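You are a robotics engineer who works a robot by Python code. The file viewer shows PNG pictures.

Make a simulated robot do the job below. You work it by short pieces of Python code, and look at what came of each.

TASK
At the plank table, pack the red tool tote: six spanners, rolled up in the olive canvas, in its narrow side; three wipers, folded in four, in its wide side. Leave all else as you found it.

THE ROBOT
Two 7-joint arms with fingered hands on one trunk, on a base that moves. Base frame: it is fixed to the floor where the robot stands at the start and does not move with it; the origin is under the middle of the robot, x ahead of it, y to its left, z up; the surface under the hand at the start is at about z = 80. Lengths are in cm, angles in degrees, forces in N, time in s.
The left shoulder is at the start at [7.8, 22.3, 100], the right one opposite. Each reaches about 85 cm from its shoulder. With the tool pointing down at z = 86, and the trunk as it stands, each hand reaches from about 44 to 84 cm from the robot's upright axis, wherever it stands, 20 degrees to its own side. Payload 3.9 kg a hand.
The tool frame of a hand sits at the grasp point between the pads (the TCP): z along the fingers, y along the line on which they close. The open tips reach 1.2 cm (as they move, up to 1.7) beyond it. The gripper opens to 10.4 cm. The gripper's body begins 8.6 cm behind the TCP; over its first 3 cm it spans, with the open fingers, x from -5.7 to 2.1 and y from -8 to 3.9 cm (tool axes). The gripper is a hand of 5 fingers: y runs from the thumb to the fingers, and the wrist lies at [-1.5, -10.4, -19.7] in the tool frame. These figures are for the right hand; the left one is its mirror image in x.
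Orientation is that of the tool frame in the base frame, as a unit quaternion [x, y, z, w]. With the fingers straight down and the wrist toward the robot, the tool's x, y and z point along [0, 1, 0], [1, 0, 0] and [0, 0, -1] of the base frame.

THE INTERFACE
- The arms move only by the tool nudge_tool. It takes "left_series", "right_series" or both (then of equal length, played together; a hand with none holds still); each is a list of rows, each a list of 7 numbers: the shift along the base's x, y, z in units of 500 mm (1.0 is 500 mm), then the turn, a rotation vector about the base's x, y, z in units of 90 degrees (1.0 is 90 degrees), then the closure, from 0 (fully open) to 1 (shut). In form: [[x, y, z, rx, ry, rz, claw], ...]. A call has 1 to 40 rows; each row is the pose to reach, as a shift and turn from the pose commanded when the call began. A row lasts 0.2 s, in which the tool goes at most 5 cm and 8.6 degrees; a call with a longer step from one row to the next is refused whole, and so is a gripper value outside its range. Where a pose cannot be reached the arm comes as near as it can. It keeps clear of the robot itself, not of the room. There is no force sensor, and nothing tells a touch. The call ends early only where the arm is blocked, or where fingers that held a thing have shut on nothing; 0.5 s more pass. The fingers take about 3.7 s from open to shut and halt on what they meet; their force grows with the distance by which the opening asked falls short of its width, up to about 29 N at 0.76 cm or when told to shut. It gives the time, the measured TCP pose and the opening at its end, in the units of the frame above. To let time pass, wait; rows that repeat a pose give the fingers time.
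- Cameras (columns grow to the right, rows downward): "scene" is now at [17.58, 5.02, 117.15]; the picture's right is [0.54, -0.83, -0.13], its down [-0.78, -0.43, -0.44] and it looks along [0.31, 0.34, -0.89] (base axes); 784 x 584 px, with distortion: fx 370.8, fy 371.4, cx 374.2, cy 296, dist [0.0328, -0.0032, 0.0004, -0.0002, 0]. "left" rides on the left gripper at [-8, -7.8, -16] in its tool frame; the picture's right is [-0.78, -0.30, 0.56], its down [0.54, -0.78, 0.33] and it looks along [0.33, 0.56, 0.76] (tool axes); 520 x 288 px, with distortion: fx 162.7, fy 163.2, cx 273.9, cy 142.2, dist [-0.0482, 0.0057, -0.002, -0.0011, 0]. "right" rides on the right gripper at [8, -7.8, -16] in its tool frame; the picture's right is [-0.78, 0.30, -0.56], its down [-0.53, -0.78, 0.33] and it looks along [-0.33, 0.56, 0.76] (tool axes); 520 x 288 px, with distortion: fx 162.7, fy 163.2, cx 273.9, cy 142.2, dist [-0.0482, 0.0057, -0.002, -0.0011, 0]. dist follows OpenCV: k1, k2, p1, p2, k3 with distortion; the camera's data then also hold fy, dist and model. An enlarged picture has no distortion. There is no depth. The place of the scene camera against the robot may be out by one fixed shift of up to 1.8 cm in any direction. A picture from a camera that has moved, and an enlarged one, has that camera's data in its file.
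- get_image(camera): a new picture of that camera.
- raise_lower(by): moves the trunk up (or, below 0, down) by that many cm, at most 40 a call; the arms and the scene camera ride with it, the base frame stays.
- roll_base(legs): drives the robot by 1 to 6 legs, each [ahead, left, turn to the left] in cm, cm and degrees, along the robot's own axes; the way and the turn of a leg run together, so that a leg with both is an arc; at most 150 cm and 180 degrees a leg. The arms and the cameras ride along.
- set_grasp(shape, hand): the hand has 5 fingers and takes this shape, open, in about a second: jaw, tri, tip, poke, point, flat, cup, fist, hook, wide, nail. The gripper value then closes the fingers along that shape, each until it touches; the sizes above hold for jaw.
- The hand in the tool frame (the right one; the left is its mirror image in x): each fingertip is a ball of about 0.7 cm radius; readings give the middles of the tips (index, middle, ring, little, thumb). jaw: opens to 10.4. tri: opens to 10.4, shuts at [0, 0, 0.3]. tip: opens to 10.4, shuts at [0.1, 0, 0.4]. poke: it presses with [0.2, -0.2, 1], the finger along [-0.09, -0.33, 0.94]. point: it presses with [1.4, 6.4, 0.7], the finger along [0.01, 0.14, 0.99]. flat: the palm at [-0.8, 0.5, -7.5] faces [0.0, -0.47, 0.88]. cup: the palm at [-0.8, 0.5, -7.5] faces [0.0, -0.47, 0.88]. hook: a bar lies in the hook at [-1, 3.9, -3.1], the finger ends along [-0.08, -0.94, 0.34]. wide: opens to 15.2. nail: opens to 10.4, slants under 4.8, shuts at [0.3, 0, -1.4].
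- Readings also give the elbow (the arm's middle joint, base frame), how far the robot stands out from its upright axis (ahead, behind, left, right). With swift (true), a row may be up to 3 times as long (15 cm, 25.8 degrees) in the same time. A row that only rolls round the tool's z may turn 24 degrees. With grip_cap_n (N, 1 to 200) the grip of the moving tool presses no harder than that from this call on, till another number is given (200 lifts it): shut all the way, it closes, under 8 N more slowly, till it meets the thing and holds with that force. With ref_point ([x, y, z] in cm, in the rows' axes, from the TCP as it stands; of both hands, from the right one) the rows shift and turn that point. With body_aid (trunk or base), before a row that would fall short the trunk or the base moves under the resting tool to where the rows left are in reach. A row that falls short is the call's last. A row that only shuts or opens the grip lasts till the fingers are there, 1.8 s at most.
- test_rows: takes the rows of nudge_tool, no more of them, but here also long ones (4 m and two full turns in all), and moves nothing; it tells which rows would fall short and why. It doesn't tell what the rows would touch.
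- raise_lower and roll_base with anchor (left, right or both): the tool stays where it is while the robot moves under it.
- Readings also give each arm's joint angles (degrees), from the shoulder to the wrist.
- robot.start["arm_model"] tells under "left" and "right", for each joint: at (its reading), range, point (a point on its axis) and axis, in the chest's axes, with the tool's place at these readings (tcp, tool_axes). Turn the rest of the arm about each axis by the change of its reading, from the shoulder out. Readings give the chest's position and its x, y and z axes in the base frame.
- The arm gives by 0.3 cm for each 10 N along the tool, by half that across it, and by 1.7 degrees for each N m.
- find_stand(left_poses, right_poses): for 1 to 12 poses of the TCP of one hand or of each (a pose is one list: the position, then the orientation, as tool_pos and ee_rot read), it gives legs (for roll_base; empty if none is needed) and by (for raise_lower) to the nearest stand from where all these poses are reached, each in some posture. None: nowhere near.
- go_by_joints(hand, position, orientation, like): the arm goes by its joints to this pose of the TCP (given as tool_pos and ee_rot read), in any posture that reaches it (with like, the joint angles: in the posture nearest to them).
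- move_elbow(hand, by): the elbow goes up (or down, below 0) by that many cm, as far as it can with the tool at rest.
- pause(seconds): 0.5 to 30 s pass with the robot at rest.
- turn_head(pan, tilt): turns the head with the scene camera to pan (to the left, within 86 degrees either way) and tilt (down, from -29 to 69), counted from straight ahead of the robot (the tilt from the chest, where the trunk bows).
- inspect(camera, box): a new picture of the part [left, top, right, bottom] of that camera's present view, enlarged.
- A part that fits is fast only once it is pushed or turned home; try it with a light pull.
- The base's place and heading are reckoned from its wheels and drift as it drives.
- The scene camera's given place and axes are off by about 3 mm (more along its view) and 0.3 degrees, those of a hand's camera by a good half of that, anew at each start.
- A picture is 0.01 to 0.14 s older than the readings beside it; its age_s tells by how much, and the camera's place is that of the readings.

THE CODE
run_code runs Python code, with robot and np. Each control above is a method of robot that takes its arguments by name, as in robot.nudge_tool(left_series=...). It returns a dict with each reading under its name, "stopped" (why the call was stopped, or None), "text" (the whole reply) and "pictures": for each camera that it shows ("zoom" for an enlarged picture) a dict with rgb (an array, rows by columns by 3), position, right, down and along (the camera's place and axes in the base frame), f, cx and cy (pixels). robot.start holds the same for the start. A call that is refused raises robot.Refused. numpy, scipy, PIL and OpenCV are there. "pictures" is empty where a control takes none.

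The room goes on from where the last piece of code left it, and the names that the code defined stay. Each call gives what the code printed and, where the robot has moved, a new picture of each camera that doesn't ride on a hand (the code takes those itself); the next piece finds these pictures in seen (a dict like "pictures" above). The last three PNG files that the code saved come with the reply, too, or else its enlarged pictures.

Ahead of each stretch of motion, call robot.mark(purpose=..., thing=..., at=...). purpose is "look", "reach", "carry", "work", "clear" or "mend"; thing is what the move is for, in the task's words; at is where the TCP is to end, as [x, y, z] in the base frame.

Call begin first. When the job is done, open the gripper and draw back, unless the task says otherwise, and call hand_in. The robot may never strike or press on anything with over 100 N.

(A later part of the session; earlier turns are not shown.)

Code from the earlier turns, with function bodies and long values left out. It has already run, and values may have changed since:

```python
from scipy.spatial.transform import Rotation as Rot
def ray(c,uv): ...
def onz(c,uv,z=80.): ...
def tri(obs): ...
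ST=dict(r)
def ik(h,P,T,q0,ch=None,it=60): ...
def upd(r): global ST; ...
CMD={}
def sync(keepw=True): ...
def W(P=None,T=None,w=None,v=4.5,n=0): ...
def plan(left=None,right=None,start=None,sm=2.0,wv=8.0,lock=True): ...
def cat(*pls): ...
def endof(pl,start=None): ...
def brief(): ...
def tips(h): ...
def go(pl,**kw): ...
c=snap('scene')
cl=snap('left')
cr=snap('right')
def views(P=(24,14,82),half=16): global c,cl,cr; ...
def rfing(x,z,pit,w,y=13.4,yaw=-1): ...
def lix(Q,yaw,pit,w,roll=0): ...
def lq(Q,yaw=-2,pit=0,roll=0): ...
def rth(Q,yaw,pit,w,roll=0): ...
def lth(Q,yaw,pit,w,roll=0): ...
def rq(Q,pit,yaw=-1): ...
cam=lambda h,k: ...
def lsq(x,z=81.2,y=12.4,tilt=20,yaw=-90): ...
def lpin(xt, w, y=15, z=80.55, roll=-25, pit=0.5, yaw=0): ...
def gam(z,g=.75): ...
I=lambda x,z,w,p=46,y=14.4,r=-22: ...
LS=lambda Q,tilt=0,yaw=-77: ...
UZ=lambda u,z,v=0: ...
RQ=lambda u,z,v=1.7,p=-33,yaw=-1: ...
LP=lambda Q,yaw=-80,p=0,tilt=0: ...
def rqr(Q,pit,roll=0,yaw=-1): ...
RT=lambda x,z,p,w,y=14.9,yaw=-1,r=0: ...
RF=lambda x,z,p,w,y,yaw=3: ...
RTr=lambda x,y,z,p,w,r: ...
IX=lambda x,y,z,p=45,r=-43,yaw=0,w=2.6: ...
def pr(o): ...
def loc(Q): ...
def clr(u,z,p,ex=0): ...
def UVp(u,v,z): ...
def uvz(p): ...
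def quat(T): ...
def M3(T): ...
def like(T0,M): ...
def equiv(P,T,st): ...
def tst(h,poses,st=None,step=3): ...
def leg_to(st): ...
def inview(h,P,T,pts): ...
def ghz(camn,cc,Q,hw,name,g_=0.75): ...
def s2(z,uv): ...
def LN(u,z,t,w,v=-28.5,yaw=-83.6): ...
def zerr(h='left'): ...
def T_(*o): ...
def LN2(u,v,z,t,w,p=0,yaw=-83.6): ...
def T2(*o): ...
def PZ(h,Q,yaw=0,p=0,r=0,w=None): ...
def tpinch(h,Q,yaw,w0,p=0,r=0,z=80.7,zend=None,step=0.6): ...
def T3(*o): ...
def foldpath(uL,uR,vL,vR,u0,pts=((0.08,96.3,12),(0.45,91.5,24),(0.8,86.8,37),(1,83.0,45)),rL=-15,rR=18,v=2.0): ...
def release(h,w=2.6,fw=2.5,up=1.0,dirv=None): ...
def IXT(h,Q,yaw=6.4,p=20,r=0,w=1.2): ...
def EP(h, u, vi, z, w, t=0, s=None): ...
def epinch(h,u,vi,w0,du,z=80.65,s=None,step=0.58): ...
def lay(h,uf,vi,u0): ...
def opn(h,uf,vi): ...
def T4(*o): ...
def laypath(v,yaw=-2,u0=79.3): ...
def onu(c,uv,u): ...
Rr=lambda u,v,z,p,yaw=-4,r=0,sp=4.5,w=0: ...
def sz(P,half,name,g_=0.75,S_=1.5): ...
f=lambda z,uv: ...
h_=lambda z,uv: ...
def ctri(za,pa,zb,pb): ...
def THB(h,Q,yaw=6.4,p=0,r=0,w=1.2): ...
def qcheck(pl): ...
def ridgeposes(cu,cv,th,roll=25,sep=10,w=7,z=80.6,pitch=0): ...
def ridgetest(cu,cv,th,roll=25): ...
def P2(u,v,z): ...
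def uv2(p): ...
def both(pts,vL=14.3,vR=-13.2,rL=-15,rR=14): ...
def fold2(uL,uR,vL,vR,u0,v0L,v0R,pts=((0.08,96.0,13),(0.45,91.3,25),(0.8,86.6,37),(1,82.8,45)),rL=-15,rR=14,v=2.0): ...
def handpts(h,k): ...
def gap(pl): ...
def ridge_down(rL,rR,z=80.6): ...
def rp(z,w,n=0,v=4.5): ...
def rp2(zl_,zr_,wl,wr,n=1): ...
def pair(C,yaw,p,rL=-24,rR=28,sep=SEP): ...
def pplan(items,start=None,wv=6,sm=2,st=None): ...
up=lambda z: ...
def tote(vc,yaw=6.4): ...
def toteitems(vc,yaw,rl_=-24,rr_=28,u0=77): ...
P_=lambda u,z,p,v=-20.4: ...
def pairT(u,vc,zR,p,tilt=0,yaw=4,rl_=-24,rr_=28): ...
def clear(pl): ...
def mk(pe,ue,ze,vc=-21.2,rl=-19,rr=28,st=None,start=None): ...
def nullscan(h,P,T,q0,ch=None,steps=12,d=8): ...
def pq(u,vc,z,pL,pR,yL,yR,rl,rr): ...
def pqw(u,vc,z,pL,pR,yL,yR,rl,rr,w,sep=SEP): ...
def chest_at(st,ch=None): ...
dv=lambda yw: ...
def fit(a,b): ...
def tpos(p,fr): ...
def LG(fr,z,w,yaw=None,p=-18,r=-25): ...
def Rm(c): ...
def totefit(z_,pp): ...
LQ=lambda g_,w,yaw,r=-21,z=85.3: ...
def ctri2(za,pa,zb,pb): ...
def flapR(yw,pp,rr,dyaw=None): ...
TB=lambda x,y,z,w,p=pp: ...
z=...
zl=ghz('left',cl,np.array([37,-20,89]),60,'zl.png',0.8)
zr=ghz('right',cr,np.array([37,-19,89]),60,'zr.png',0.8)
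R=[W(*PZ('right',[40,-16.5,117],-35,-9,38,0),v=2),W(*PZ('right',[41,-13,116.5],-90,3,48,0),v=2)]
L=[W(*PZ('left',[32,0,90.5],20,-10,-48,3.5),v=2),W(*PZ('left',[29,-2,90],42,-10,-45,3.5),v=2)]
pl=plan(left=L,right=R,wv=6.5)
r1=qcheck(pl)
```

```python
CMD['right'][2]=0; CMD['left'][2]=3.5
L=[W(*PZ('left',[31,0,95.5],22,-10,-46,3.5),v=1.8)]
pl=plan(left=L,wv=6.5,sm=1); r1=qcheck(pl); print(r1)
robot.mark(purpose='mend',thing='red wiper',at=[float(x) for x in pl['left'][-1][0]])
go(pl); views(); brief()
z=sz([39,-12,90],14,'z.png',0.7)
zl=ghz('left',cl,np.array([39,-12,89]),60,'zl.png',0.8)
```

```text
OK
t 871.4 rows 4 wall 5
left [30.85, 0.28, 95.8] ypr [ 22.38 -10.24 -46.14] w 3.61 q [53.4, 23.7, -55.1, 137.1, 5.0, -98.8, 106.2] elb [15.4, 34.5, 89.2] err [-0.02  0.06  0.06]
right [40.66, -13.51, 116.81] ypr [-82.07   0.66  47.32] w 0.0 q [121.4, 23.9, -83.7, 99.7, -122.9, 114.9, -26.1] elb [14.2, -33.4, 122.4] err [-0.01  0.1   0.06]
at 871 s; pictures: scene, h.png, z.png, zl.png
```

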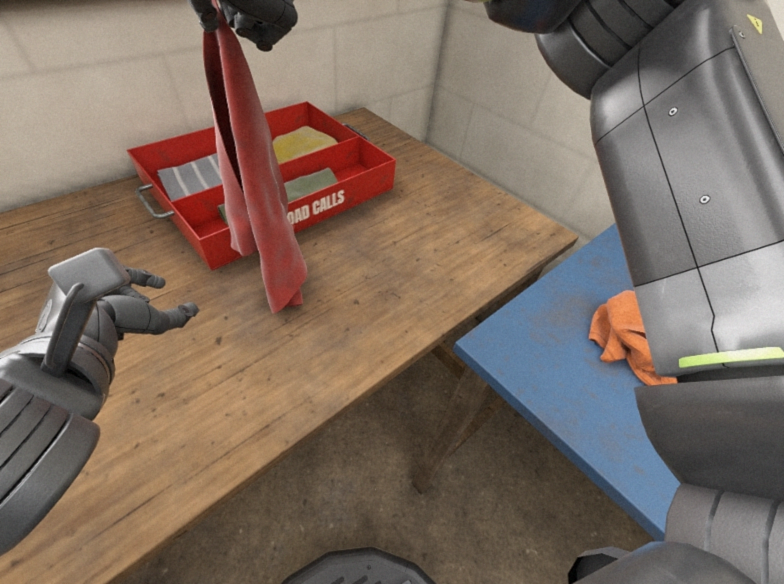

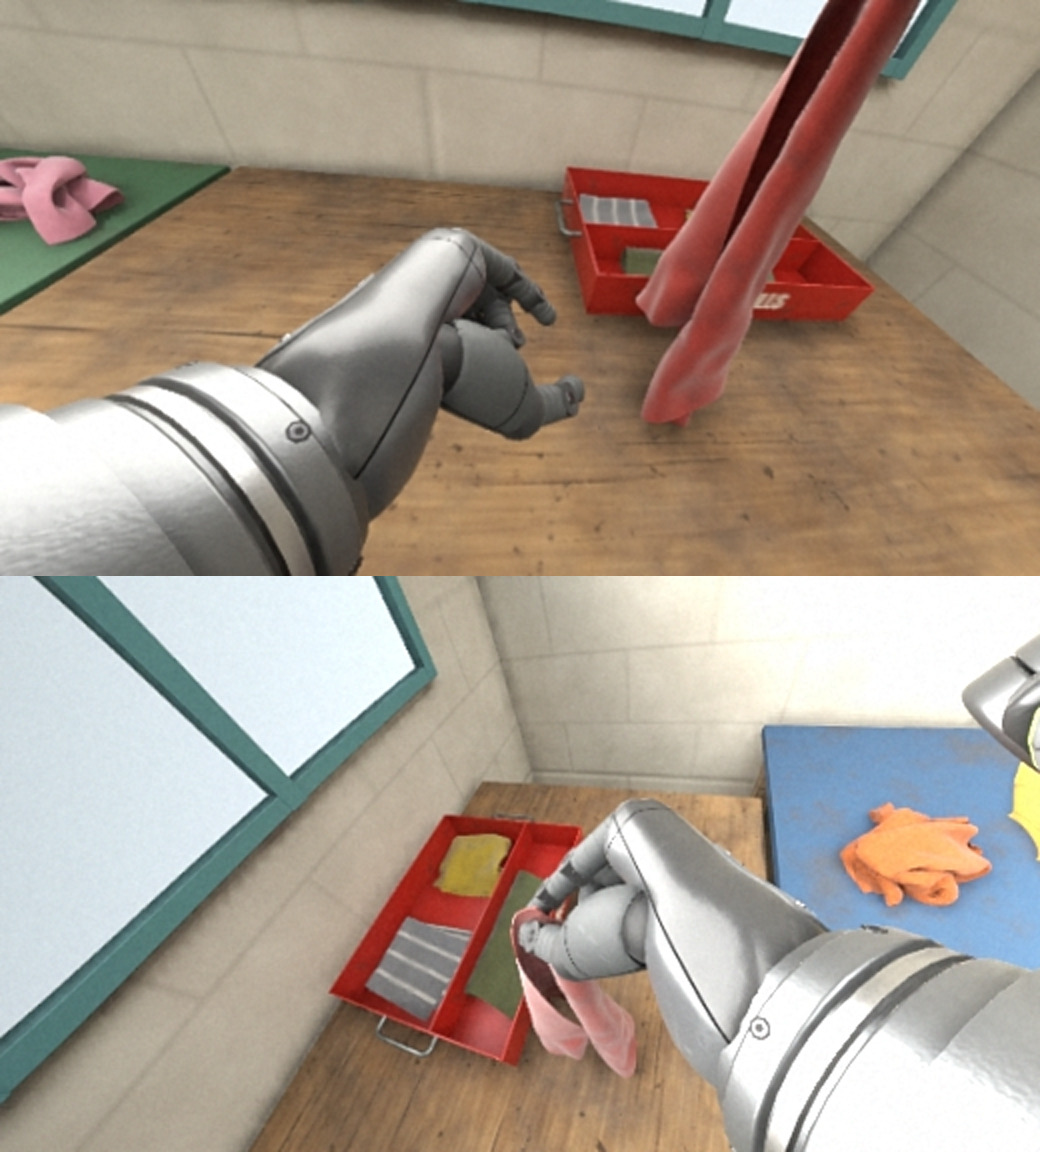

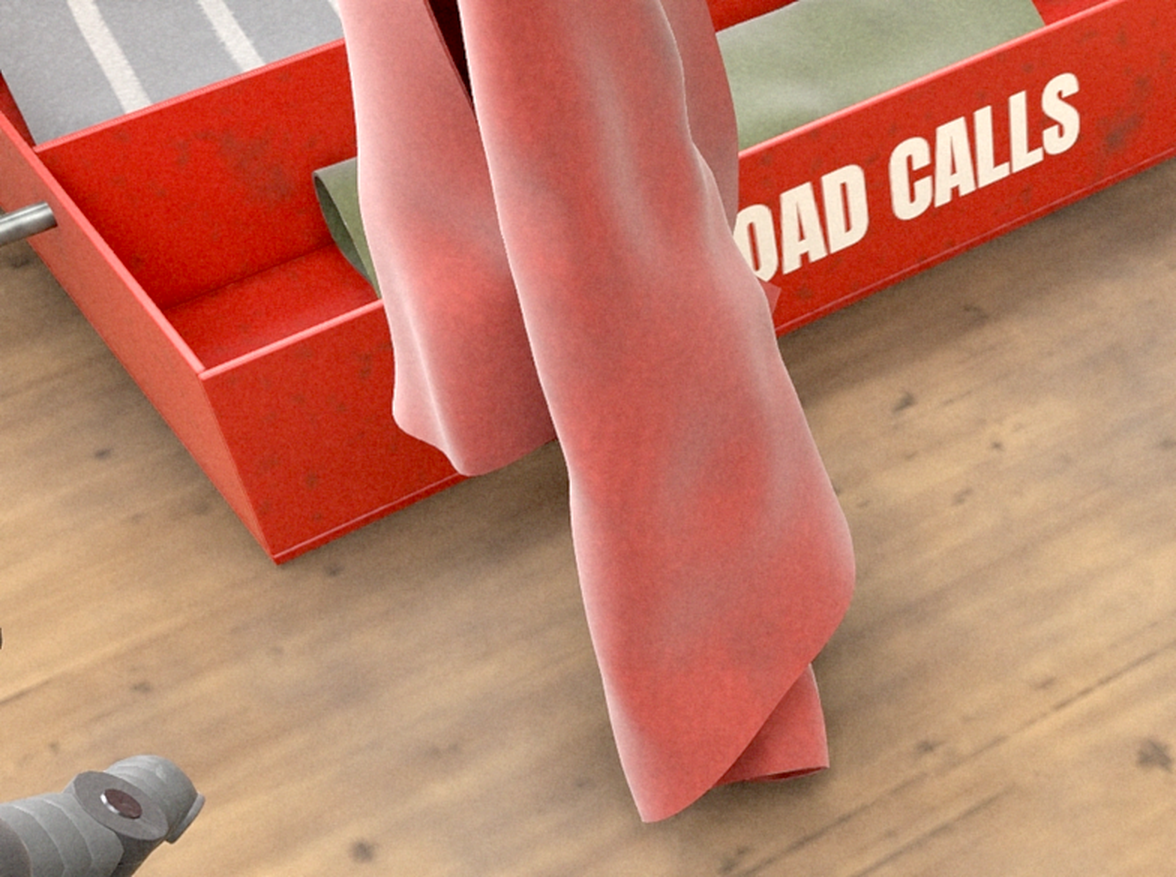

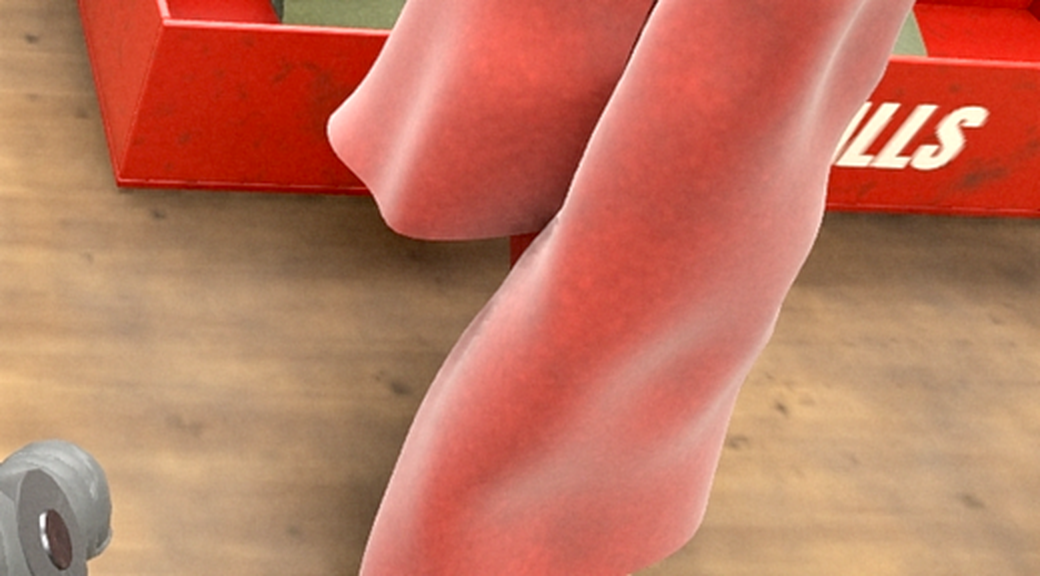

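```python
robot.mark(purpose='carry',thing='red wiper',at=[48.0,12.0,110.0])
r=upd(robot.raise_lower(by=7)); print(r['stopped']); sync(); CMD['right'][2]=0; CMD['left'][2]=3.5
r=upd(robot.turn_head(pan=-10,tilt=40)); views(); brief(); print(ST['chest position'],ST['chest axes'])
P=np.array(ST['right_tool_pos']); z=sz(P-up(22),24,'z.png',0.7)
```

```text
None
left [30.86, 0.18, 102.76] ypr [ 22.38 -10.24 -46.14] w 3.61 q [27.5, 0.9, -32.2, 133.3, -8.7, -93.8, 71.6] elb [4.6, 23.2, 87.7] err [-0.02  0.01  0.07]
right [40.64, -13.53, 123.83] ypr [-82.18   0.71  47.32] w 0.0 q [119.5, 23.1, -88.6, 95.8, -121.6, 109.7, -26.3] elb [12.0, -32.7, 130.8] err [-0.05  0.03  0.09]
[-16.43, 3.11, 116.82] [[0.9952, -0.0866, -0.045], [0.0867, 0.9962, 0.0004], [0.0448, -0.0043, 0.999]]
at 875 s; pictures: scene, h.png, z.png
```

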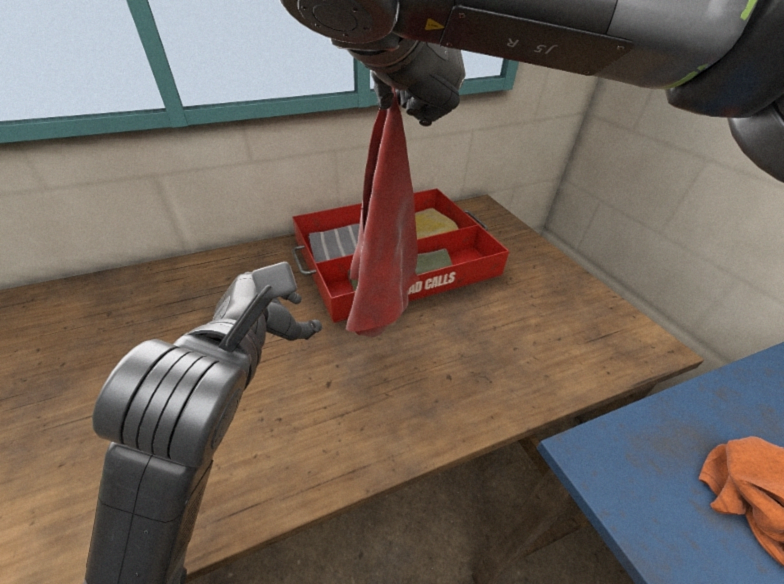

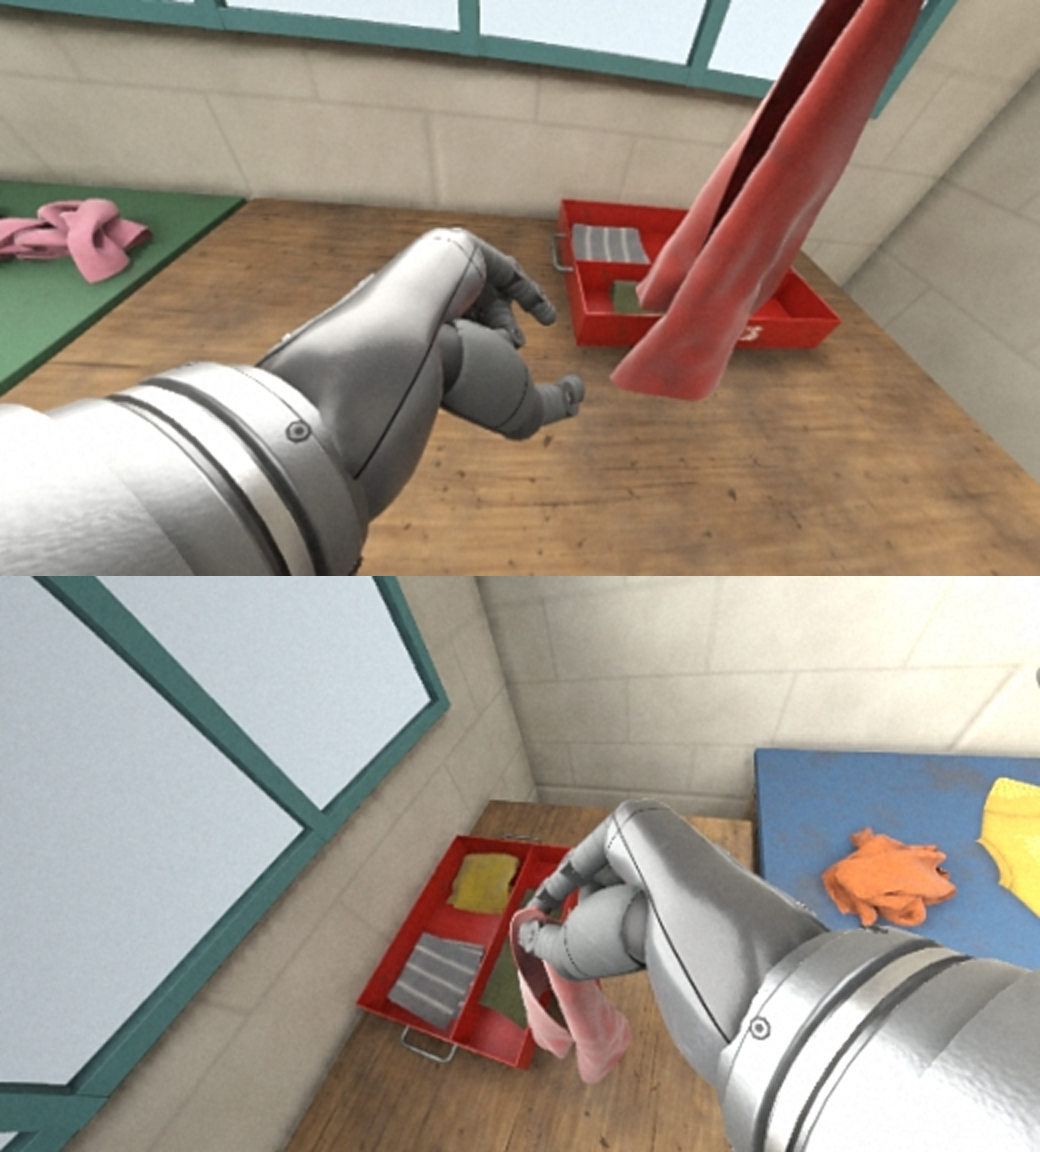

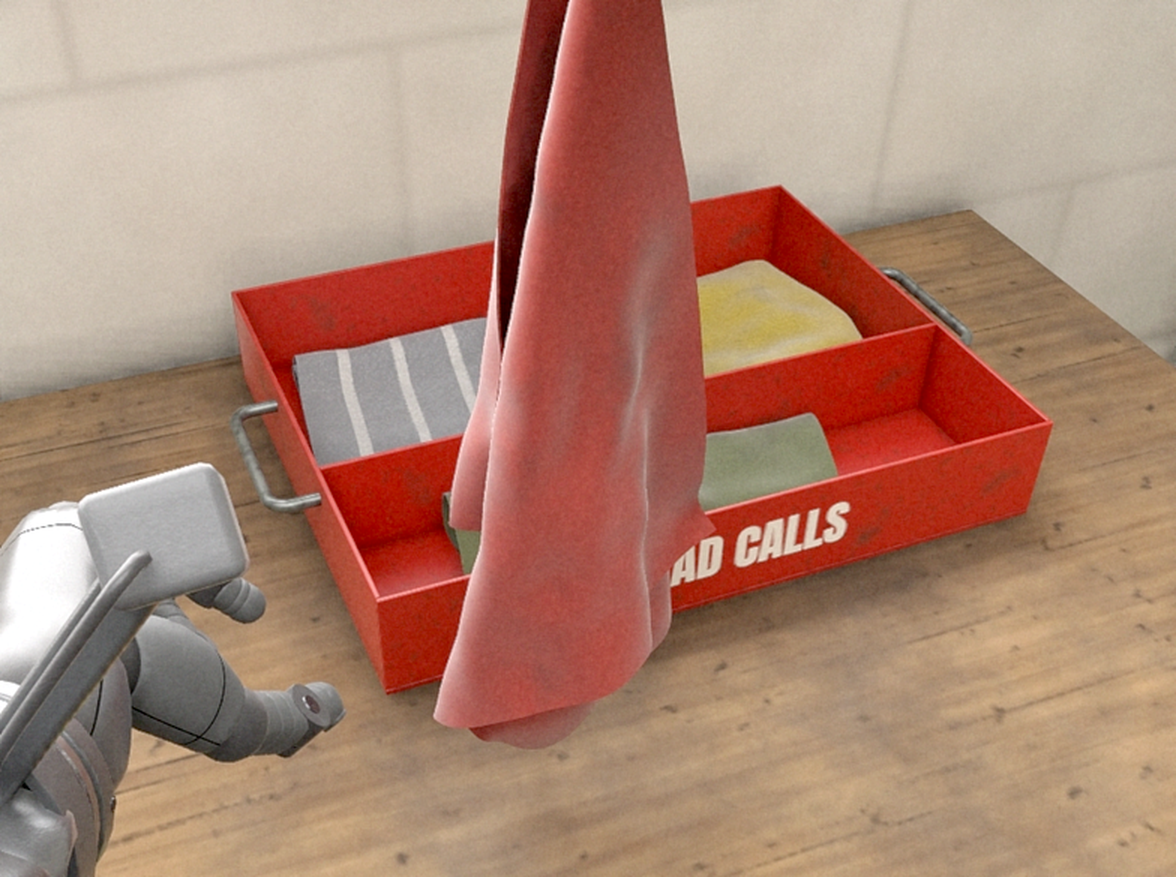

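```python
r=upd(robot.move_elbow(hand='left',by=25)); print(r['stopped']); brief()
# fast own estimate of the elbow along a plan (least joint motion, as a guide)
def elbows(pl,ch=None):
    out={}
    for h,o in pl.items():
        q=np.array(ST[h+'_joint angles'],float); zs=[]; es=[]
        for P,T,w in o:
            q,e,pts=ik(h,P,T,q,ch); zs.append(pts[3]); es.append(e)
        zs=np.array(zs); i=int(np.argmin(zs[:,2])); out[h]=(np.round(zs[i]).tolist(),np.round(q).astype(int).tolist(),round(max(es),1))
    return out
R=[W(*PZ('right',[38,-11,121],-45,-5,48,0),v=2),W(*PZ('right',[35,-7,117],-5,-10,48,0),v=2)]
L=[W(*PZ('left',[33,6,106],5,-10,-45,3.0),v=2),W(*PZ('left',[35,9,111],-5,-10,-42,3.0),v=2)]
pl=plan(left=L,right=R,wv=6.5); print(qcheck(pl),min(gap(pl)),elbows(pl))
```

```text
None
left [30.86, 0.26, 102.75] ypr [ 22.47 -10.17 -46.32] w 3.61 q [85.3, 34.5, -90.3, 133.4, 18.6, -87.2, 139.9] elb [18.6, 39.5, 113.1] err [-0.02  0.09  0.06]
right [40.67, -13.44, 123.81] ypr [-82.18   0.71  47.22] w 0.0 q [119.5, 23.1, -88.6, 95.9, -121.6, 109.8, -26.3] elb [12.0, -32.7, 130.8] err [-0.02  0.12  0.07]
OK 12.0 {'left': ([18.0, 40.0, 113.0], [104, 61, -91, 121, 68, -39, 85], np.float64(0.0)), 'right': ([4.0, -46.0, 122.0], [106, 53, -86, 115, -109, 41, -91], np.float64(0.0))}
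at 879 s; pictures: scene
```

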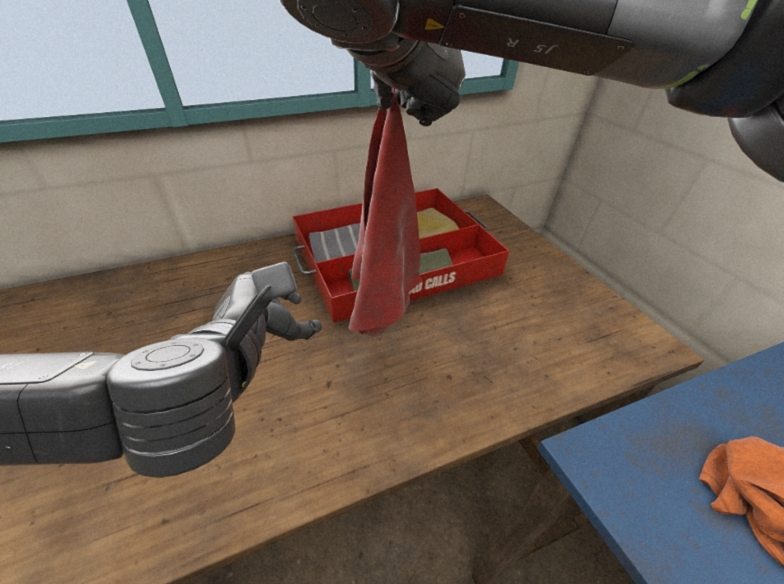

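```python
R=[W(*PZ('right',[38,-11,122.5],-45,2,46,0),v=2),W(*PZ('right',[34.5,-8,121.5],-5,4,42,0),v=2)]
L=[W(*PZ('left',[33,6,107],5,-10,-45,3.0),v=2),W(*PZ('left',[34,8,112],-5,-8,-42,3.0),v=2)]
pl=plan(left=L,right=R,wv=6.5); r1=qcheck(pl); print(r1,min(gap(pl)),elbows(pl))
if r1=='OK':
    go(pl)
    r=upd(robot.roll_base(legs=[leg_to((-2,6,15.4))])); print(r['stopped'],ST['robot x, y, heading']); sync(); CMD['right'][2]=0; CMD['left'][2]=3.0
    views(); brief(); P=np.array(ST['right_tool_pos']); z=sz(P-up(19),24,'z.png',0.7)
```

```text
OK 12.3 {'left': ([18.0, 40.0, 113.0], [104, 60, -89, 121, 70, -43, 86], np.float64(0.0)), 'right': ([7.0, -43.0, 123.0], [108, 45, -74, 101, -88, 65, -103], np.float64(0.0))}
t 882.5 rows 14 wall 13
None [-1.72, 5.4, 15.9]
left [41.84, 28.27, 112.22] ypr [ 15.98  -7.75 -42.21] w 2.85 q [102.7, 59.4, -87.0, 121.2, 70.0, -44.3, 86.2] elb [4.0, 59.09, 120.2] err [0. 0. 0.]
right [48.22, 13.16, 121.81] ypr [15.97  3.87 42.31] w 0.0 q [110.2, 46.1, -77.8, 101.8, -86.4, 62.4, -102.5] elb [34.4, -30.1, 124.6] err [0. 0. 0.]
at 885 s; pictures: scene, h.png, z.png
```

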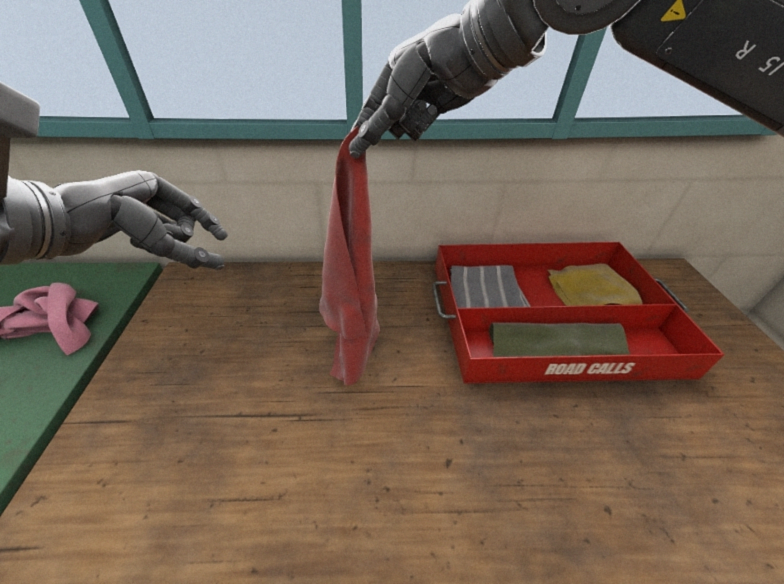

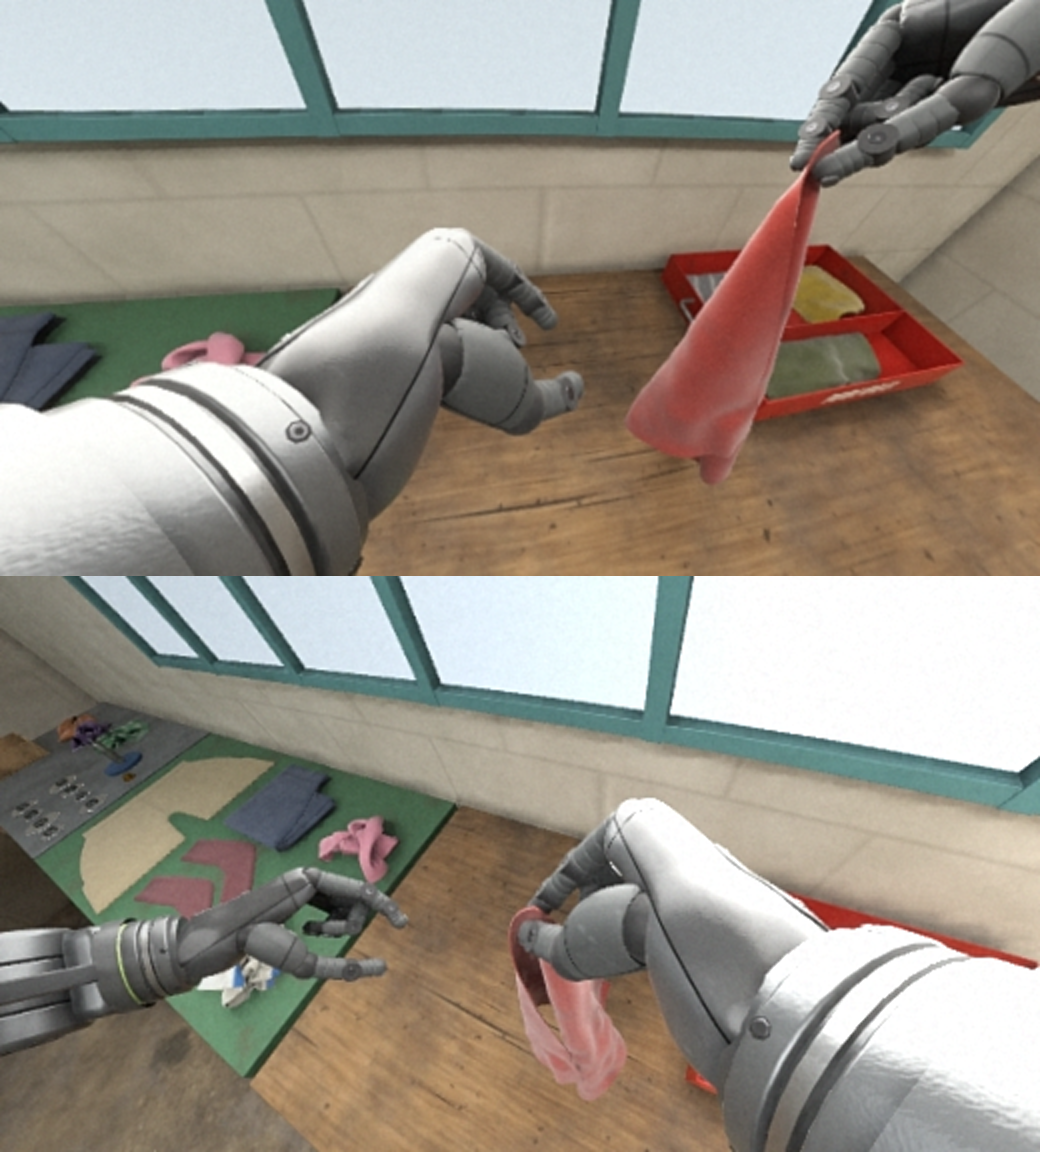

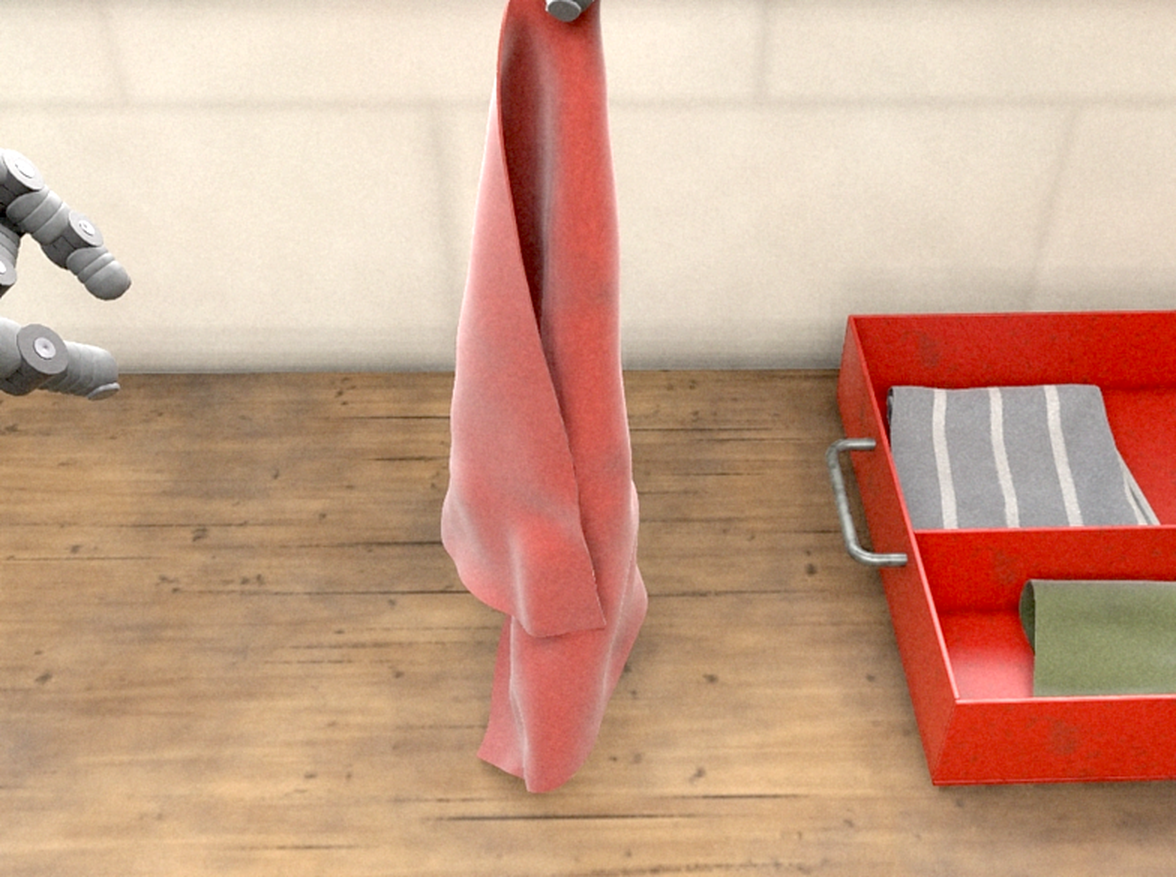

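```python
P=np.array(ST['right_tool_pos'])
z=sz(P-up(5),8,'z.png',0.8)
zl=ghz('left',cl,P-up(5),55,'zl.png',0.9)
zr=ghz('right',cr,P-up(5),50,'zr.png',0.9)
print(np.round(c['position'],1),np.round(cl['position'],1),np.round(cr['position'],1))
```

```text
[  9.4   7.5 136.1] [ 30.9  30.2 128.2] [ 43.1   6.5 139.7]
at 889 s; pictures: z.png, zl.png, zr.png
```

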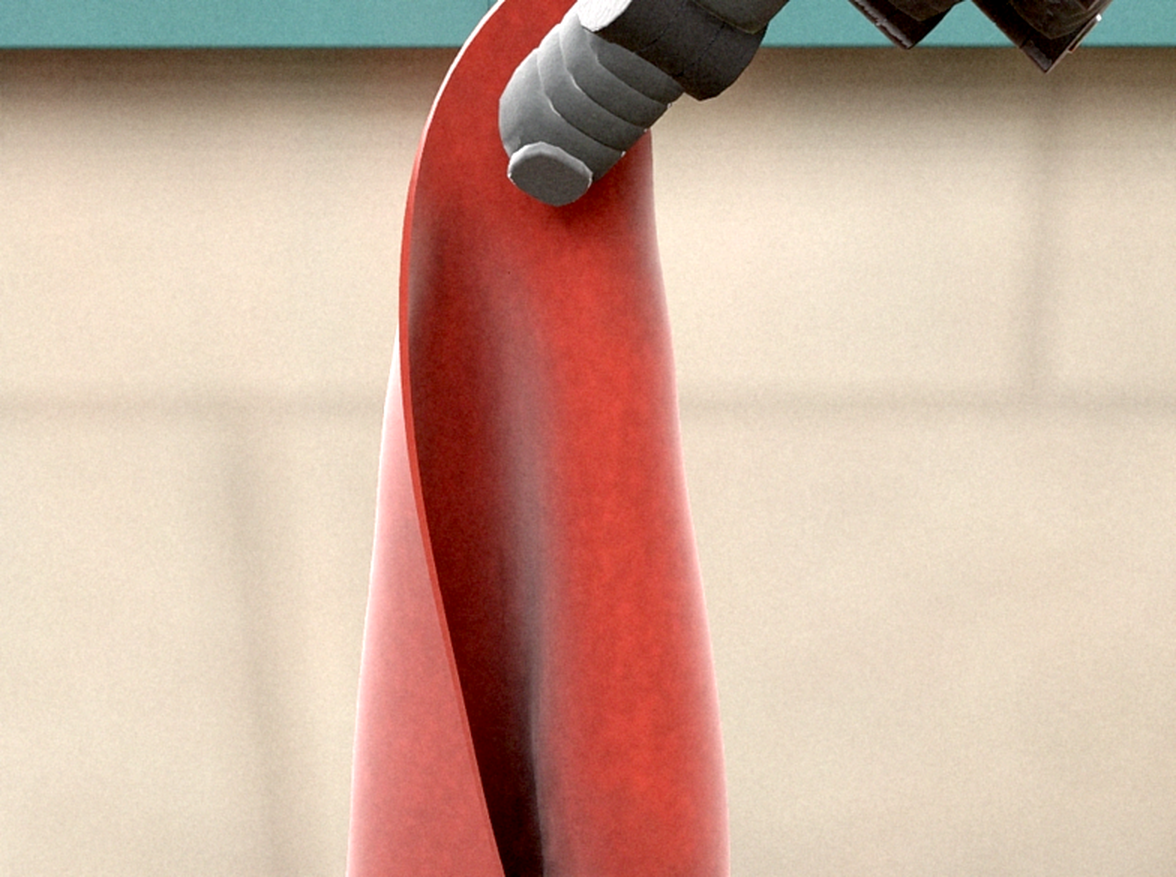

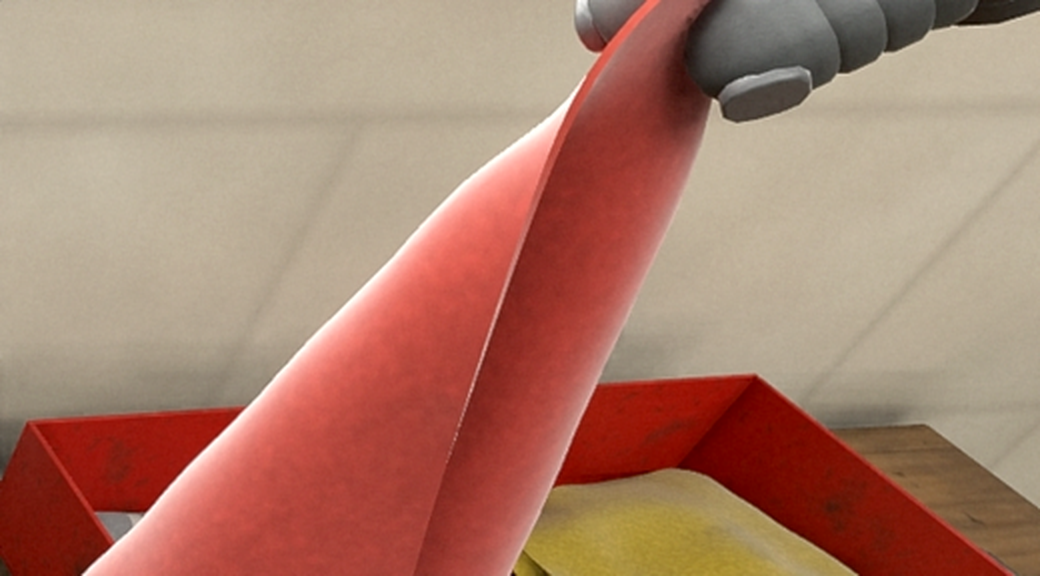

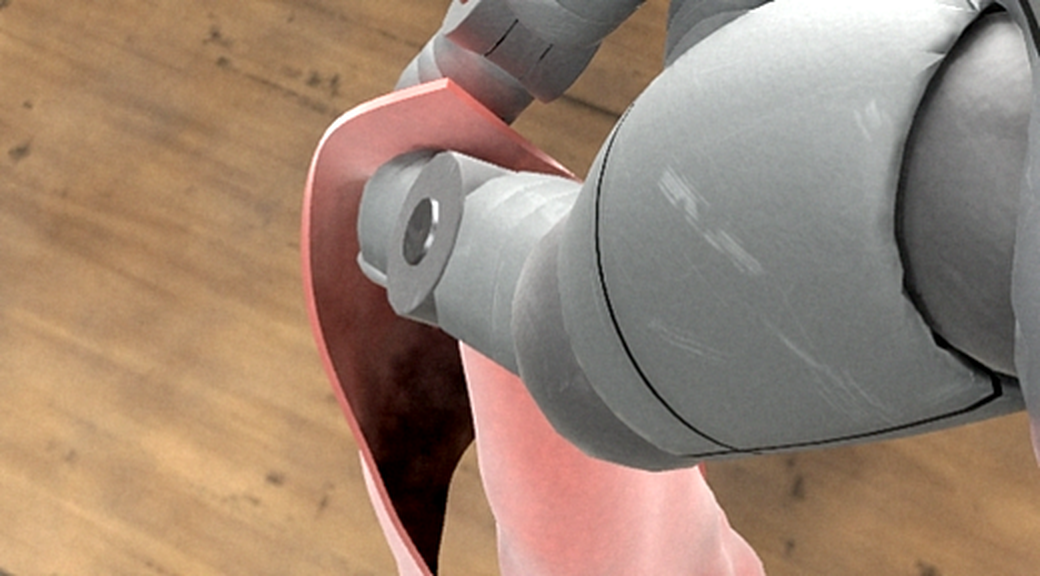

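```python
ctri2(z,np.array([(470,35),(432,110),(410,200),(403,300),(410,420),(430,560),(460,700),(500,860)])/1.5,zl,np.array([(655,0),(600,62),(565,125),(530,220),(495,320),(460,425),(435,500),(412,576),(390,650),(365,740)])/2)
print('corner',T2((zr,(448,79)),(cl,(837/2*2/2,131/2*2/2))) if False else np.round(tri([h_(zr,(448,79)),(cl,(837/2,131/2))])[0],2))
print(tips('right')[[0,4]])
# lobe and back of channel: rays
for p in[(545,400),(545,600),(670,400),(372,560)]: 
    print(p,np.round(onu(z,np.array([p])/1.5,49.0),2))
for p in[(460,185),(300,355),(660,245),(580,425)]:
    dr=ray(zl,np.array([p])/2)[0]; o=np.array(zl['position']); print(p,np.round(o+dr*((13.5-o[1])/dr[1]),2))
```

```text
[313.  23.] [ 47.71  14.48 121.98] 0.31
[288.  73.] [ 47.25  14.89 121.55] 0.01
[273. 133.] [ 46.99  15.18 120.53] 0.01
[269. 200.] [ 46.55  15.26 119.42] 0.01
[273. 280.] [ 46.12  15.18 117.99] 0.01
[287. 373.] [ 45.72  14.95 116.26] 0.01
[307. 467.] [ 45.39  14.59 114.36] 0.01
[333. 573.] [ 45.05  14.08 112.09] 0.0
corner [ 48.33  13.17 123.2 ]
[[ 48.9   13.66 121.6 ]
 [ 47.48  13.22 121.6 ]]
(545, 400) [ 47.77  13.68 117.58]
(545, 600) [ 47.76  13.77 114.62]
(670, 400) [ 47.96  12.02 117.58]
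(372, 560) [ 47.5   16.13 115.23]
(460, 185) [ 49.92  13.5  117.77]
(300, 355) [ 51.1   13.5  113.57]
(660, 245) [ 46.23  13.5  119.06]
(580, 425) [ 45.47  13.5  116.62]
at 889 s; pictures: none, as the robot has not moved
```

```python
H=np.array([48.2,13.45,121.6]); Rz=Rot.from_euler('z',-30,degrees=True).as_matrix()
ent=Rz@dv(8); TBc=H+Rz@np.array([-0.5,1.05,-5.2]); print(ent,TBc)
yl,pl_,rl_=40,0,-55
R=[W(*PZ('right',H,-14,4,42,0),v=2)]
L=[W(*THB('left',TBc-9*ent+up(-0.5),30,-4,-50,3.0),v=2.5),W(*THB('left',TBc-4.2*ent+up(0.3),yl,pl_,rl_,3.0),v=1.5)]
pl=plan(left=L,right=R,wv=5,lock=False); pl2=plan(left=[W(*THB('left',TBc,yl,pl_,rl_,3.0),v=1)],right=R,start=endof(pl)); al=cat(pl,pl2)
r1=qcheck(al); print(r1,gap(al),elbows(al))
if r1=='OK' and min(gap(al))>0.5:
    robot.mark(purpose='reach',thing='red wiper',at=[float(x) for x in al['left'][-1][0]])
    go(pl); views(); brief(); print(tips('left')[[0,4]])
    z=sz(H-up(5),8,'z.png',0.8); zl=ghz('left',cl,H-up(5),55,'zl.png',0.9)
```

```text
[ 0.93 -0.37  0.  ] [ 48.29  14.61 116.4 ]
OK [16.5, 14.9, 12.6, 10.3, 8.5, 7.3, 6.3, 5.4, 5.1, 5.0, 4.7, 4.3, 3.8, 3.3, 3.0, 2.9] {'left': ([4.0, 59.0, 120.0], [103, 30, -84, 113, 46, -68, 137], np.float64(0.0)), 'right': ([35.0, -30.0, 125.0], [119, 41, -85, 112, -106, 77, -59], np.float64(0.0))}
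t 893.1 rows 9 wall 7
left [45.89, 17.74, 116.89] ypr [ 39.94   0.1  -54.98] w 2.85 q [104.3, 34.9, -82.2, 121.1, 48.0, -71.2, 138.2] elb [15.7, 51.9, 122.7] err [-0.05 -0.06  0.02]
right [48.1, 13.14, 121.95] ypr [-14.11   4.31  42.02] w 0.0 q [118.8, 40.8, -83.9, 111.8, -106.2, 77.8, -59.1] elb [34.2, -27.7, 128.5] err [-0.06 -0.08  0.09]
[[ 47.74  18.91 116.67]
 [ 44.29  16.03 116.68]]
at 894 s; pictures: scene, h.png, z.png, zl.png
```

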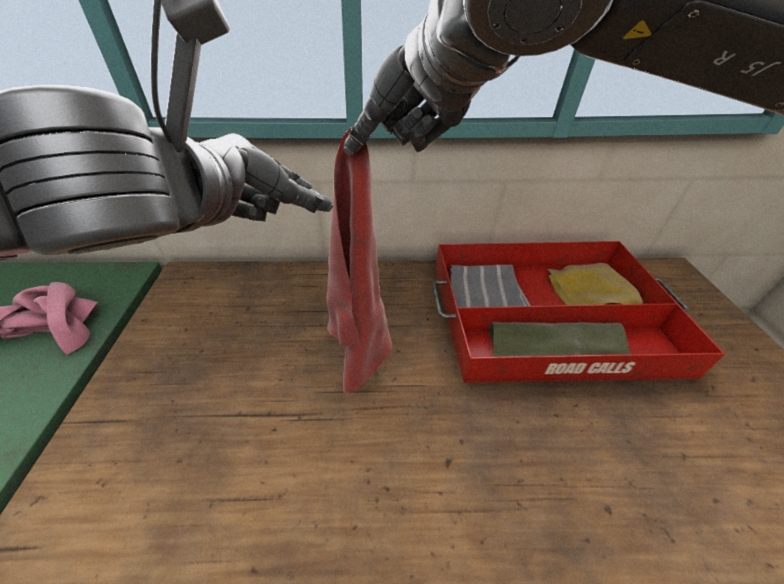

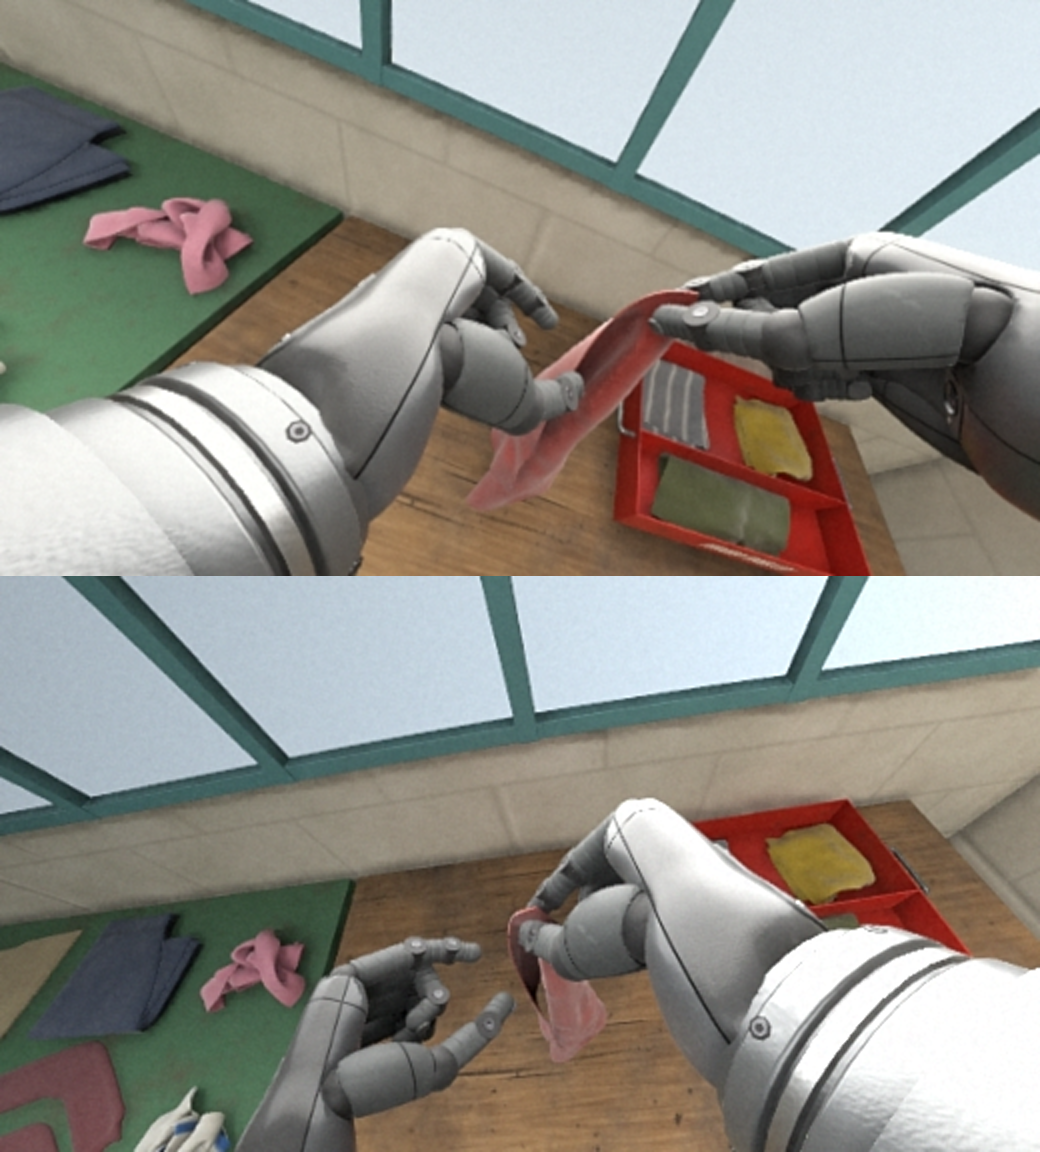

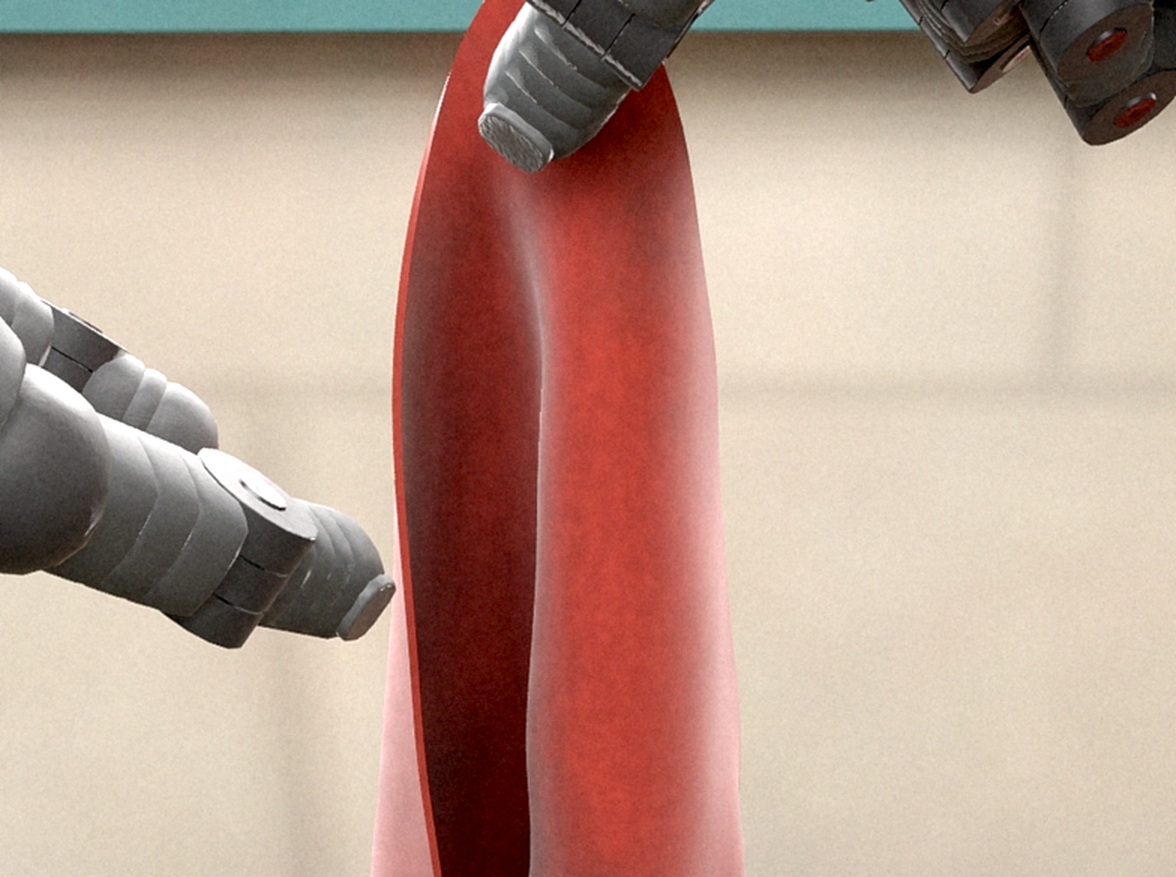

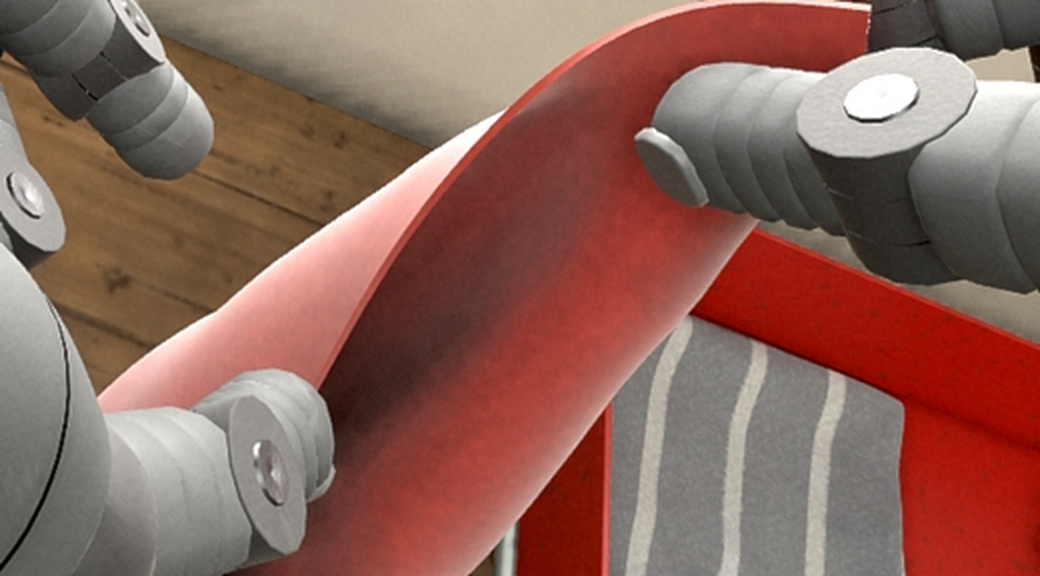

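```python
ctri2(z,np.array([(432,135),(408,250),(398,360),(398,450),(405,560),(415,680),(430,820)])/1.5,zl,np.array([(640,25),(560,72),(505,115),(440,190),(385,270),(345,340),(320,390),(280,470),(240,560)])/2)
for p in[(540,450),(535,560),(530,700)]: print(p,np.round(onu(z,np.array([p])/1.5,48.0),2))
for p in[(440,148),(330,225),(215,315),(130,370)]:
    dr=ray(zl,np.array([p])/2)[0]; o=np.array(zl['position']); print(p,[np.round(o+dr*((xx-o[0])/dr[0]),2).tolist() for xx in(49,50.5)])
print(np.round(zl['position'],1),tips('right')[[0,4]])
```

```text
[288.  90.] [ 47.48  15.22 120.9 ] 0.01
[272. 167.] [ 47.01  15.52 119.62] 0.01
[265. 240.] [ 46.4   15.62 118.42] 0.01
[265. 300.] [ 45.99  15.61 117.39] 0.0
[270. 373.] [ 45.42  15.5  116.13] 0.0
[277. 453.] [ 44.77  15.35 114.74] 0.01
[287. 547.] [ 44.44  15.12 112.85] 0.09
(540, 450) [ 46.74  13.88 117.11]
(535, 560) [ 46.73  14.01 115.52]
(530, 700) [ 46.71  14.16 113.37]
(440, 148) [[49.0, 15.3, 117.4], [50.5, 14.89, 115.83]]
(330, 225) [[49.0, 15.86, 114.77], [50.5, 15.51, 112.93]]
(215, 315) [[49.0, 16.47, 111.21], [50.5, 16.18, 109.0]]
(130, 370) [[49.0, 17.14, 108.37], [50.5, 16.91, 105.87]]
[ 34.4  19.3 132.6] [[ 48.93  13.23 121.73]
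 [ 47.45  13.38 121.74]]
at 894 s; pictures: none, as the robot has not moved
```

```python
yl=52
L=[W(*THB('left',[43.9,14.7,116.6],46,0,rl_,3.0),v=1.0),W(*THB('left',[46.7,14.6,116.2],yl,0,rl_,2.6),v=0.8)]
pl=plan(left=L,wv=5,sm=1); r1=qcheck(pl); g_=gap({'left':pl['left'],'right':[CMD['right']]*len(pl['left'])}); print(r1,g_,elbows(pl))
if r1=='OK' and min(g_)>0.5:
    go(pl); views(); print(tips('left')[[0,4]])
    z=sz(H-up(5),8,'z.png',0.8); zl=ghz('left',cl,H-up(5),55,'zl.png',0.9); zr=ghz('right',cr,np.array([46.5,15.5,116]),45,'zr.png',0.9)
```

```text
OK [5.0, 4.9, 4.6, 4.4, 3.9, 3.7] {'left': ([16.0, 51.0, 123.0], [105, 25, -85, 117, 43, -85, 150], np.float64(0.0))}
t 896.3 rows 6 wall 8
[[ 49.13  17.64 116.19]
 [ 46.56  14.37 116.29]]
at 896 s; pictures: scene, z.png, zl.png, zr.png
```

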